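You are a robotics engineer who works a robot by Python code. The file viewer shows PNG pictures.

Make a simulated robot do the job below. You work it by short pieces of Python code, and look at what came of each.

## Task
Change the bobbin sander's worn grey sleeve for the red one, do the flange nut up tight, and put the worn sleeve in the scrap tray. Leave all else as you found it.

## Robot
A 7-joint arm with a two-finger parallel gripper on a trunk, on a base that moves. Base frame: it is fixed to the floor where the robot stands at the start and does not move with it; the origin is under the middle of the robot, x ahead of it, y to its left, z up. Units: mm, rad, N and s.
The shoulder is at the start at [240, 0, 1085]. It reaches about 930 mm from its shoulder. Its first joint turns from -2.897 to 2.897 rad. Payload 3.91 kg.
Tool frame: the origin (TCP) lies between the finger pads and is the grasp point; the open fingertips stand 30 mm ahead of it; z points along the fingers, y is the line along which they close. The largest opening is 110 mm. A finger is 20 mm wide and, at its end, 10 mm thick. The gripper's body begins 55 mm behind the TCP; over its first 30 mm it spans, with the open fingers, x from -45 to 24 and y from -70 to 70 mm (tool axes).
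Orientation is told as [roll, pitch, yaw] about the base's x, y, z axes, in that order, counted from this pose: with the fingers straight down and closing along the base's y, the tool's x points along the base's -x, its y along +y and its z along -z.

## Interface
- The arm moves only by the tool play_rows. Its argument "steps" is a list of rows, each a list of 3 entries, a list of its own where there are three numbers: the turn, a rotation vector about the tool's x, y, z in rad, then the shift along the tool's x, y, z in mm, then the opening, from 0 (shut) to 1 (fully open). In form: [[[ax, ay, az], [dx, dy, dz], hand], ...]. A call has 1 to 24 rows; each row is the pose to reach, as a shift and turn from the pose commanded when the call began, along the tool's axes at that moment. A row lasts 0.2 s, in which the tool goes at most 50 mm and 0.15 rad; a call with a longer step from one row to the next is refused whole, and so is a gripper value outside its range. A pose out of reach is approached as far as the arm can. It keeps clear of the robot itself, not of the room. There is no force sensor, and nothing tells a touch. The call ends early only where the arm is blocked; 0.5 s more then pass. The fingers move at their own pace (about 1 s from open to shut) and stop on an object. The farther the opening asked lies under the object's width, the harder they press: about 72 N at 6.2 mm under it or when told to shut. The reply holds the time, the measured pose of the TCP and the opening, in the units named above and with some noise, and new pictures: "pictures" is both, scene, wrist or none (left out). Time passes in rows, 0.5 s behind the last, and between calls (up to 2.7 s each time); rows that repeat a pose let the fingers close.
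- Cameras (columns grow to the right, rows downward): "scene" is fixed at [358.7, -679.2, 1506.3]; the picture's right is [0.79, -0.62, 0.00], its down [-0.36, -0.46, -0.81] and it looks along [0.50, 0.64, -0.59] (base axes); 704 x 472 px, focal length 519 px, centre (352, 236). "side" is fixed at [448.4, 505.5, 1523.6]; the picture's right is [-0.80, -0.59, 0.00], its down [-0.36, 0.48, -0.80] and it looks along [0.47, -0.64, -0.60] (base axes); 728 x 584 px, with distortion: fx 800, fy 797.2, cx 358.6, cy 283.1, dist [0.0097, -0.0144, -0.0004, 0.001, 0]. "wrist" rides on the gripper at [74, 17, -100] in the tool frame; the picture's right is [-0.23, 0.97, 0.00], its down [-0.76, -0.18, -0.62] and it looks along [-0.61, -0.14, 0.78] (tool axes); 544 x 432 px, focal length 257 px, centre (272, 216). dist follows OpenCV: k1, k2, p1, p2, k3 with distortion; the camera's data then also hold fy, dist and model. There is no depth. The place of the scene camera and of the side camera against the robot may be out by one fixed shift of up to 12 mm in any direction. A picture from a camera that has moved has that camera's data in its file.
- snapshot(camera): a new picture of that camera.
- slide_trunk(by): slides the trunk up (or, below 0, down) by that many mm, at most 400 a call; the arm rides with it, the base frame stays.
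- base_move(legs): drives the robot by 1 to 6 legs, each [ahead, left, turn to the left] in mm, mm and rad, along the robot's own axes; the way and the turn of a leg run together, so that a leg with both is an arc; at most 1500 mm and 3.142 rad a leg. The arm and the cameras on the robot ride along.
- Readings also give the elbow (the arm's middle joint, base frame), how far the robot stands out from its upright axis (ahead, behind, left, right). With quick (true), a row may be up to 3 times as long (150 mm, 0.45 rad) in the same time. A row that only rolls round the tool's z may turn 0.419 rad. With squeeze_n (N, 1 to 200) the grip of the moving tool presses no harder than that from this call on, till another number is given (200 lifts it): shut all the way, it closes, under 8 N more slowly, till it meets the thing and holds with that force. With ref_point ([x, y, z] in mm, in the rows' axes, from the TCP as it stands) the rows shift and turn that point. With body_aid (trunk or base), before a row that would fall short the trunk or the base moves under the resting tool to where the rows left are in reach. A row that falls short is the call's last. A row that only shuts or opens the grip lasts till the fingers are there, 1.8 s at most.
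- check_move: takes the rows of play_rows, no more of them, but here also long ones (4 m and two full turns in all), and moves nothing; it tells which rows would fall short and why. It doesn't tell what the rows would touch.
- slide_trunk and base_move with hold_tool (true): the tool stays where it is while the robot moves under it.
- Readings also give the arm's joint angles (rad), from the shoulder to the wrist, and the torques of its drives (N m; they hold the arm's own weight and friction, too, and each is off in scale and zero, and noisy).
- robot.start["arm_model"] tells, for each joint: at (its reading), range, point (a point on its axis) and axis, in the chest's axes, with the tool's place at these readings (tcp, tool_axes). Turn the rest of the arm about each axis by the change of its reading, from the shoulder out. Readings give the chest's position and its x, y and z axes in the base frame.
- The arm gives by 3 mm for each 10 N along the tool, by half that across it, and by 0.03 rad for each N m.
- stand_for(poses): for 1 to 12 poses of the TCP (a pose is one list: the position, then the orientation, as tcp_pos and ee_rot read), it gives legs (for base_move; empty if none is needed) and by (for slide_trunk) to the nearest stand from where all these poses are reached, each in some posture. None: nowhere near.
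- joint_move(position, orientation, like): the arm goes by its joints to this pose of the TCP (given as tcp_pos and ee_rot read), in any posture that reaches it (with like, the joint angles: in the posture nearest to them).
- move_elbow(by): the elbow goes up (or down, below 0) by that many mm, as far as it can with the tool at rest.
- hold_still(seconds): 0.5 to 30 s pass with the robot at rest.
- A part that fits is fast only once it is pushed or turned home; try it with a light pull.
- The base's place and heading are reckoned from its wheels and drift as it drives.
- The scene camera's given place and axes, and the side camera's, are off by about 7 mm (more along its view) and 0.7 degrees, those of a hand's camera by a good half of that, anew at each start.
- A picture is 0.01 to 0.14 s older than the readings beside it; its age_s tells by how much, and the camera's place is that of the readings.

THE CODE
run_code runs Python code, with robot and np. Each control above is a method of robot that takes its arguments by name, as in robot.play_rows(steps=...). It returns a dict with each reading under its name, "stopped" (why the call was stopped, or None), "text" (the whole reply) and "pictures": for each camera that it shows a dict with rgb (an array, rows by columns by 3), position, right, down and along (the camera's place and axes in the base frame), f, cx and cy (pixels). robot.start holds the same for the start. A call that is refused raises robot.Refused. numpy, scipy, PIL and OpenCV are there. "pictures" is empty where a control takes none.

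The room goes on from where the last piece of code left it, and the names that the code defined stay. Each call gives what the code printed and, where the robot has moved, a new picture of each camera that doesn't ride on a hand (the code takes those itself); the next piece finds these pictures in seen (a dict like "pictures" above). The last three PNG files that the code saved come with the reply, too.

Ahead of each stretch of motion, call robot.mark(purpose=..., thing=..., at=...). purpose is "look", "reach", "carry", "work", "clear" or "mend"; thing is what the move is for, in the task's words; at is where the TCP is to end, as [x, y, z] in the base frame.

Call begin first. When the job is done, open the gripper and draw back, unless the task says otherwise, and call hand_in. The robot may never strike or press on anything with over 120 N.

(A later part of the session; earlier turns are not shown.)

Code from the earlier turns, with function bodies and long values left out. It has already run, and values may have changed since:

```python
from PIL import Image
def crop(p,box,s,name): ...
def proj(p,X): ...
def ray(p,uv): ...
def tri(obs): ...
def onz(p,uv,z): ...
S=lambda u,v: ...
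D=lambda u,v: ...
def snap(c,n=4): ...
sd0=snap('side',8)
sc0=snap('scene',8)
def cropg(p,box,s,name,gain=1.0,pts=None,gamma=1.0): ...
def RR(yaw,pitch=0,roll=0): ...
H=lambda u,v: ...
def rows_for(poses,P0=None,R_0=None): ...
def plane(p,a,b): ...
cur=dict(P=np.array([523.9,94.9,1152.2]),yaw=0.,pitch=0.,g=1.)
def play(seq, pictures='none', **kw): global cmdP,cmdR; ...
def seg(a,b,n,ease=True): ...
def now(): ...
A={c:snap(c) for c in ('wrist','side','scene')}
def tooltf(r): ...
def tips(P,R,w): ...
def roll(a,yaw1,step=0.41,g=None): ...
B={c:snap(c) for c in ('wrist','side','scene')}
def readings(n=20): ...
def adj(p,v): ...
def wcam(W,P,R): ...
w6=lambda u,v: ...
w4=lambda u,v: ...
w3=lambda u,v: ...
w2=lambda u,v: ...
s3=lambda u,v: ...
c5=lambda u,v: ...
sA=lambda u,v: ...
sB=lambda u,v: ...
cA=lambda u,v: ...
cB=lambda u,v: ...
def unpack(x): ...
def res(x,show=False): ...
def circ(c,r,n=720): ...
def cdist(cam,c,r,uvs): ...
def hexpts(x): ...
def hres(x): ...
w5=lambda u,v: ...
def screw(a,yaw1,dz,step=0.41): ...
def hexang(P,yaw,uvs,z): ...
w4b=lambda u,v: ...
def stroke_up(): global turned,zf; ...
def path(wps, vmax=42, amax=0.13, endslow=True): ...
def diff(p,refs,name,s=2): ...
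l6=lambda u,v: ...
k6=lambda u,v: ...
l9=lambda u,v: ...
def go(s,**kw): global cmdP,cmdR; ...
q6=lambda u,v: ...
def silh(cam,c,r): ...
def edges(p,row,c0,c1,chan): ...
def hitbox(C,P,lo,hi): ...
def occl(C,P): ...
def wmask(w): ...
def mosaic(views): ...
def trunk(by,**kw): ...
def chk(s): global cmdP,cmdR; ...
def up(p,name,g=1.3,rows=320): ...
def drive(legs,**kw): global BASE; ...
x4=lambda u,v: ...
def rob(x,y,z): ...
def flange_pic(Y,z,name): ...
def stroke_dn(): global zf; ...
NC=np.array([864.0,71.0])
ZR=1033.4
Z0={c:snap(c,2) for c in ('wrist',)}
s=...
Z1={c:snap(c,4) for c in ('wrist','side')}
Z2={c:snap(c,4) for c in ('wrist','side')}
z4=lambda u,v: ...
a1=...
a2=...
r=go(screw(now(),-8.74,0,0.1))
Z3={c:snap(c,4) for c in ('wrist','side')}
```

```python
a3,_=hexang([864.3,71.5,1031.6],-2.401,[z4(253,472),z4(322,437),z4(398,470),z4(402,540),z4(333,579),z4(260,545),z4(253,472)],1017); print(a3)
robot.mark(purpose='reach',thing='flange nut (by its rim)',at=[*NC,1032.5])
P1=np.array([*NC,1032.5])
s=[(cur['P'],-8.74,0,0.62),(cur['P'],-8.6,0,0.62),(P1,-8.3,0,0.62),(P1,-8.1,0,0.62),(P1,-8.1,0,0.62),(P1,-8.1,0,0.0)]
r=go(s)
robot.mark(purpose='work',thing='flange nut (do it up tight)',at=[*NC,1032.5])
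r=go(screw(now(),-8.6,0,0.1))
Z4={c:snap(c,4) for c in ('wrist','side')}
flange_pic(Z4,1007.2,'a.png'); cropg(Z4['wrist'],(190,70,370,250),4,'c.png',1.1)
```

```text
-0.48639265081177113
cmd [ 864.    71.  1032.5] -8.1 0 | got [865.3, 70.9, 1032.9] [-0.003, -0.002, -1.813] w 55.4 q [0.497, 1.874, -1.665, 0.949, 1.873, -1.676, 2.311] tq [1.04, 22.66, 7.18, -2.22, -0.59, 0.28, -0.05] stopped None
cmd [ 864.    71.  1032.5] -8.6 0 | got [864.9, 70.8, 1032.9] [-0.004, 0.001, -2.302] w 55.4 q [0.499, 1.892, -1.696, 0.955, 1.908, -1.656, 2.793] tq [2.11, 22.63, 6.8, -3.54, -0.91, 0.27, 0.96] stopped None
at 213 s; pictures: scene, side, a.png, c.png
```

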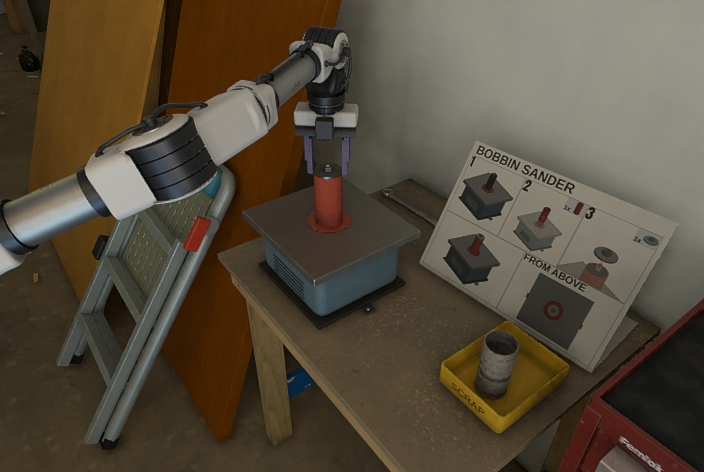

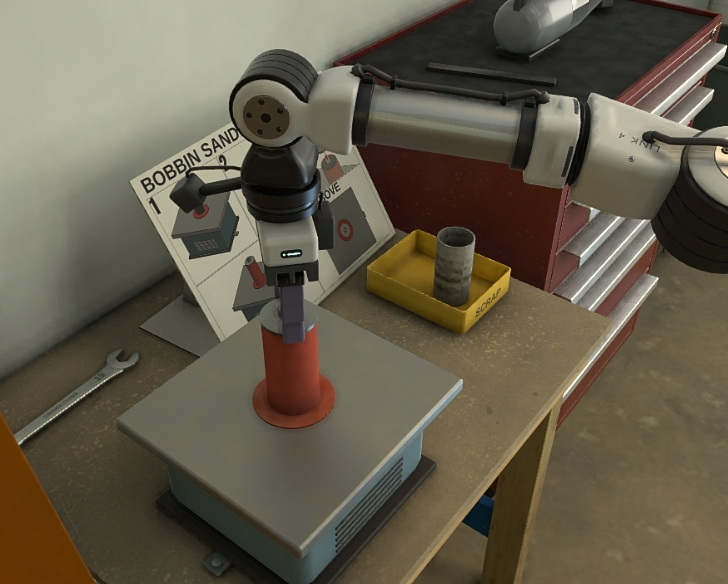

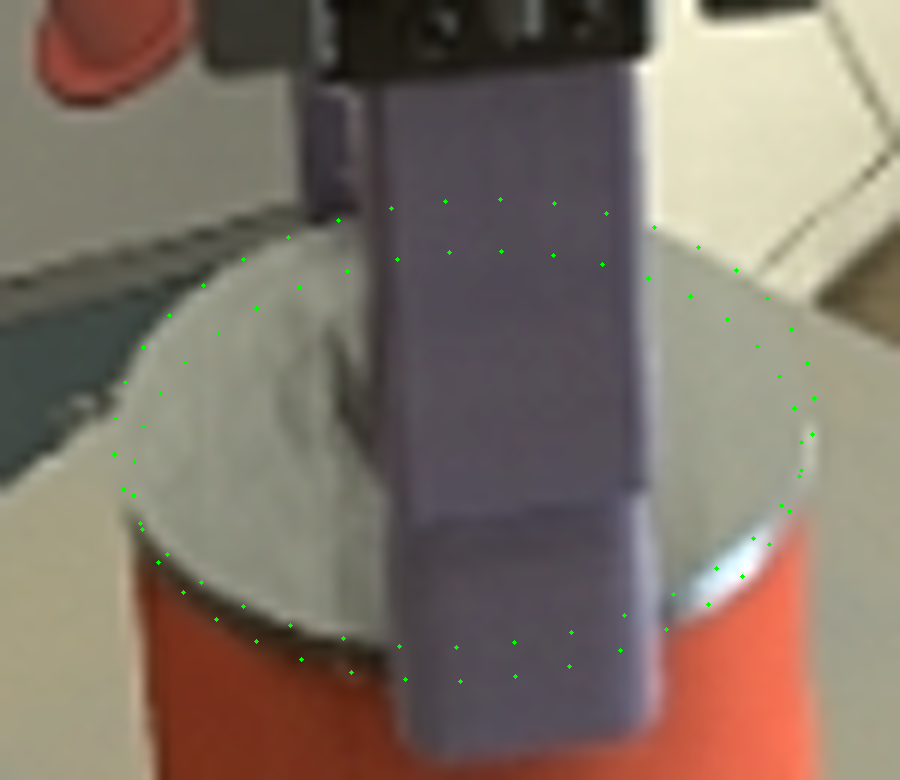

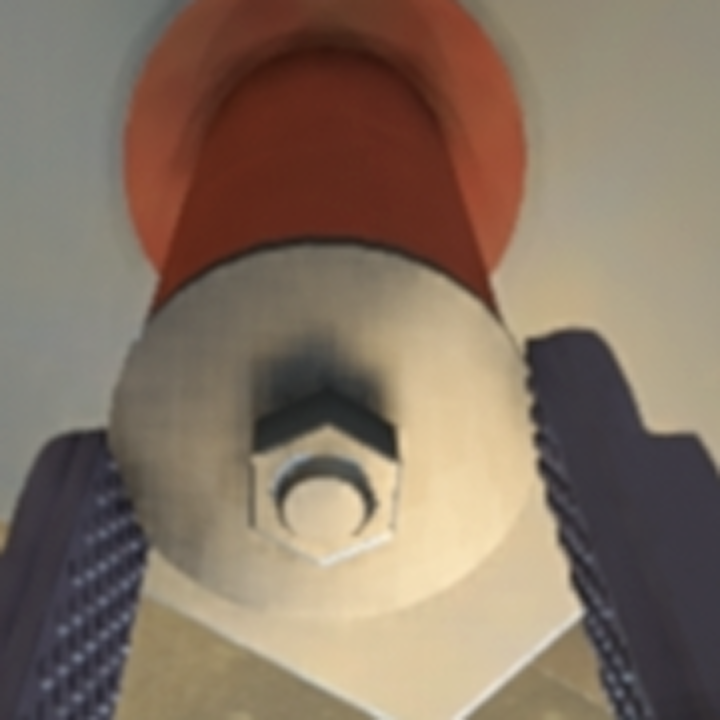

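```python
a4,_=hexang([864.6,71.0,1032.7],-2.302,[z4(253,458),z4(329,421),z4(399,462),z4(395,533),z4(322,566),z4(252,527),z4(253,458)],1017); print(a3,a4)
robot.mark(purpose='clear',thing='flange nut',at=[680,70,1130])
s=[(cur['P'],-8.6,0,0.8),(cur['P']+[0,0,3],-8.6,0,0.8)]
sv=dict(cur); cur.update(P=s[-1][0],g=0.8)
s+=path([([*NC,1075],-8.58,0,1.0),([820,70,1115],-8.5,0,1.0),([680,70,1130],-8.2,0,1.0)],vmax=42)
cur.update(sv)
r=go(s)
FIN={c:snap(c,8) for c in ('side','scene')}
a=cropg(FIN['side'],(245,285,340,435),6,'a.png',1.4); b=cropg(sd0,(245,285,340,435),6,'b.png',1.4)
Image.fromarray(np.hstack([a,b])).save('a.png')
diff(FIN['scene'],[sc0,A['scene'],B['scene']],'b.png',1.5); diff(FIN['side'],[sd0,A['side']],'c.png',1.5)
```

```text
-0.48639265081177113 -0.4742298068686275
cmd [ 680.   70. 1130.] -8.2 0.0 | got [679.6, 70.8, 1128.7] [0.002, -0.003, -1.916] w 110.1 q [0.96, 2.046, -1.323, 1.688, 2.075, -1.735, 2.791] tq [-0.58, 14.8, 8.5, -3.17, 0.09, -0.15, -0.07] stopped None
at 216 s; pictures: scene, side, a.png, b.png, c.png
```

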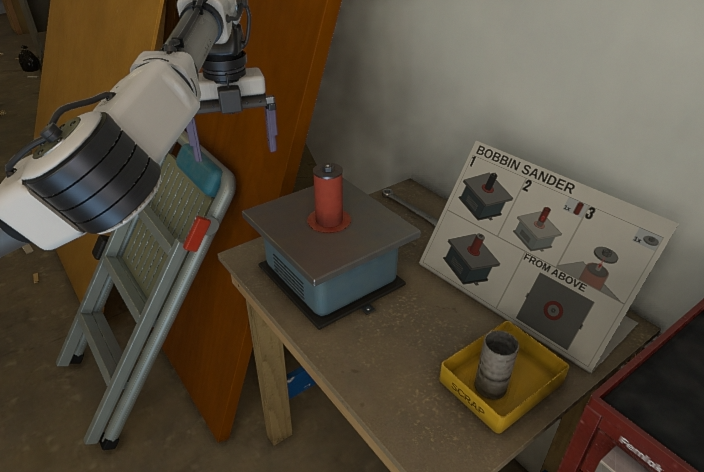

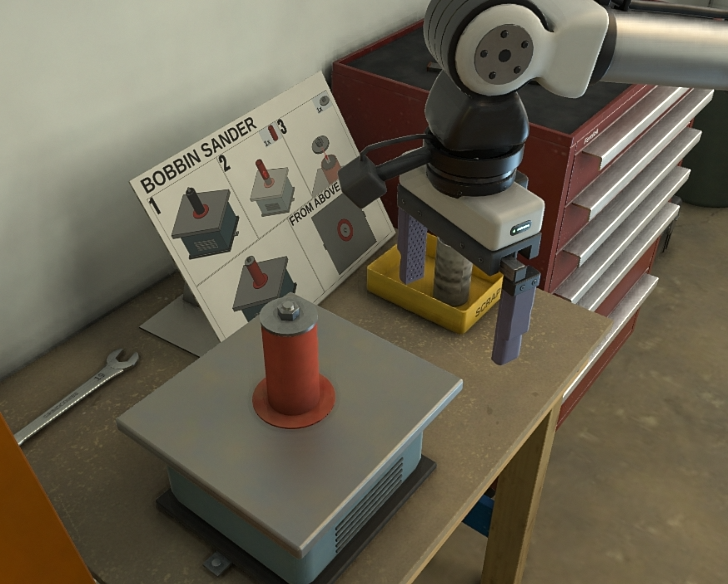

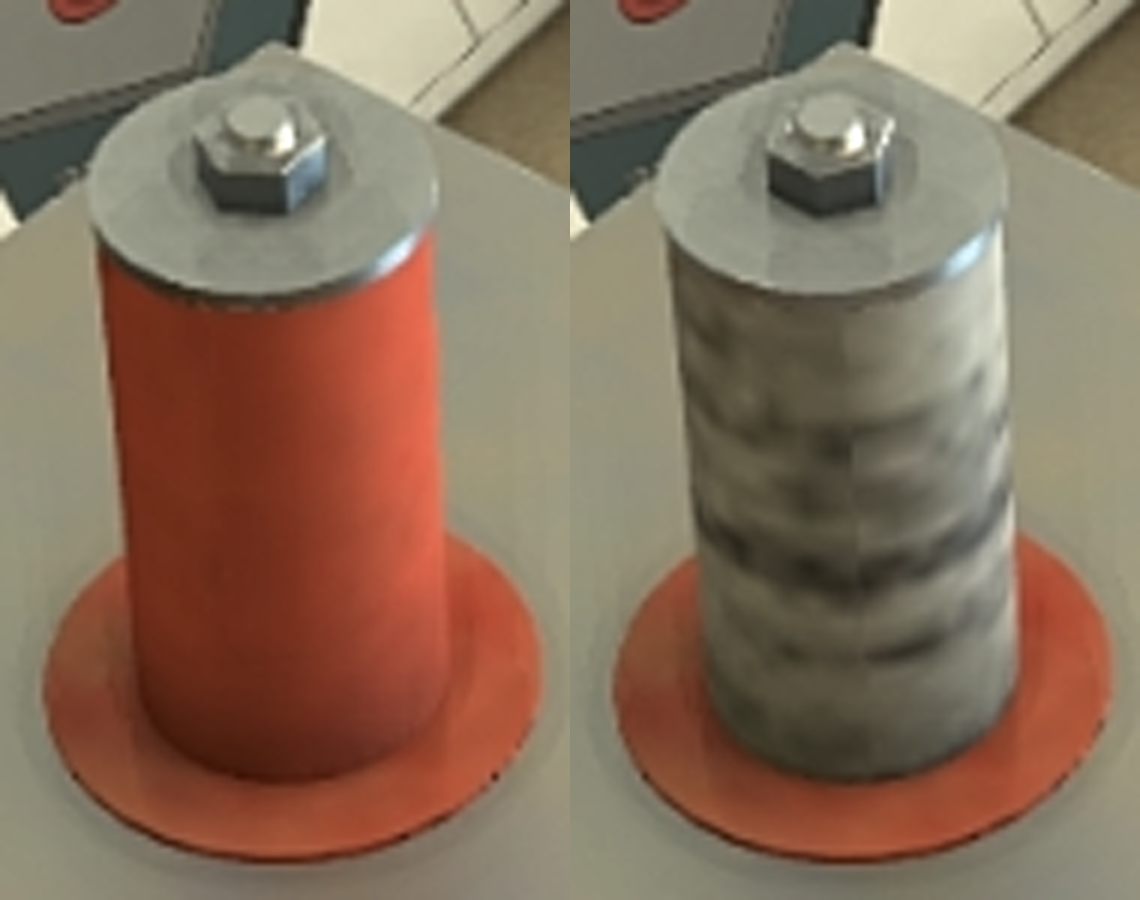

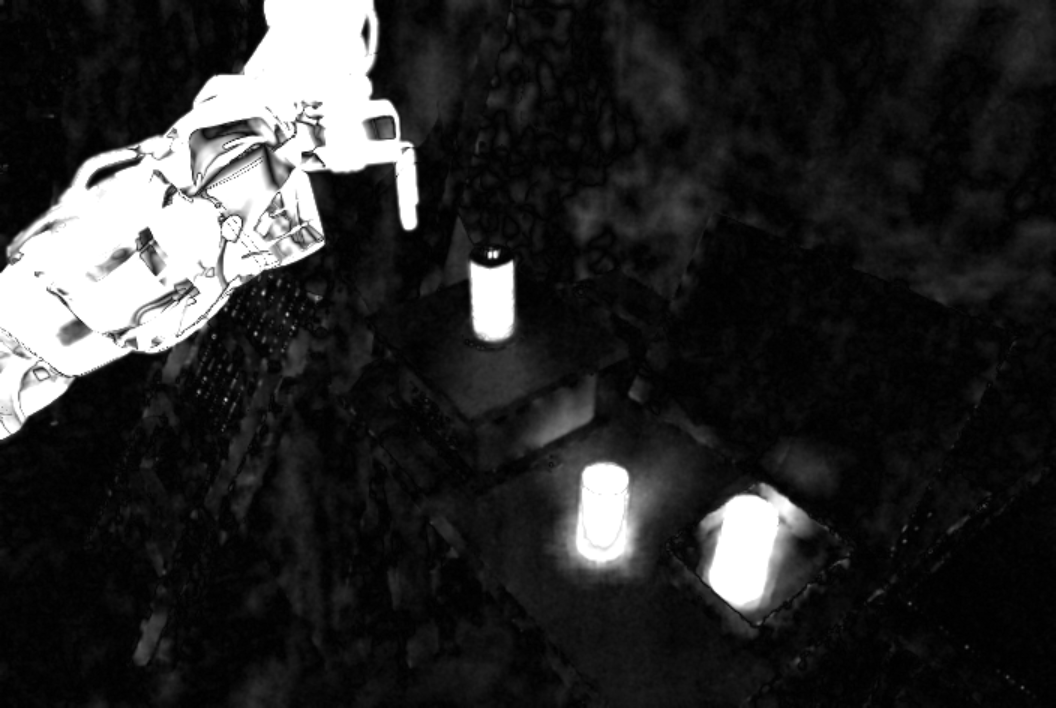

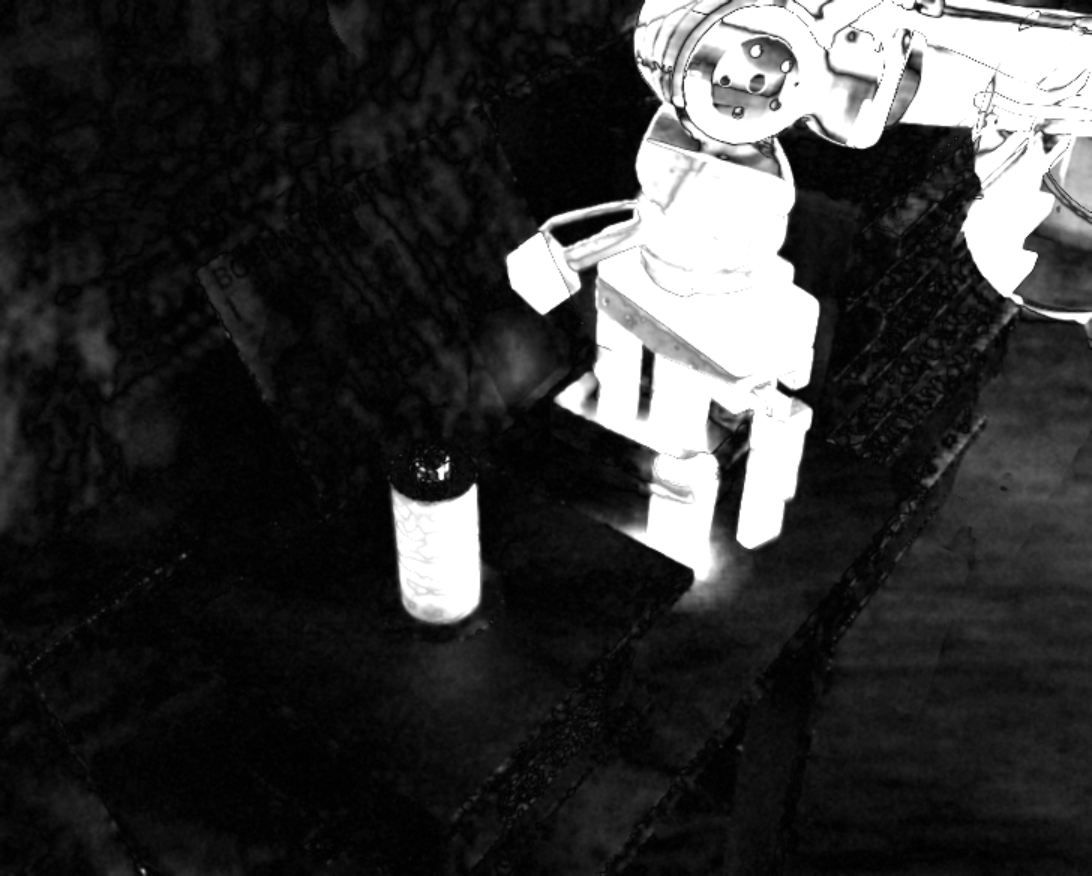

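Request:
hand_in()

```text
Handed in.
```

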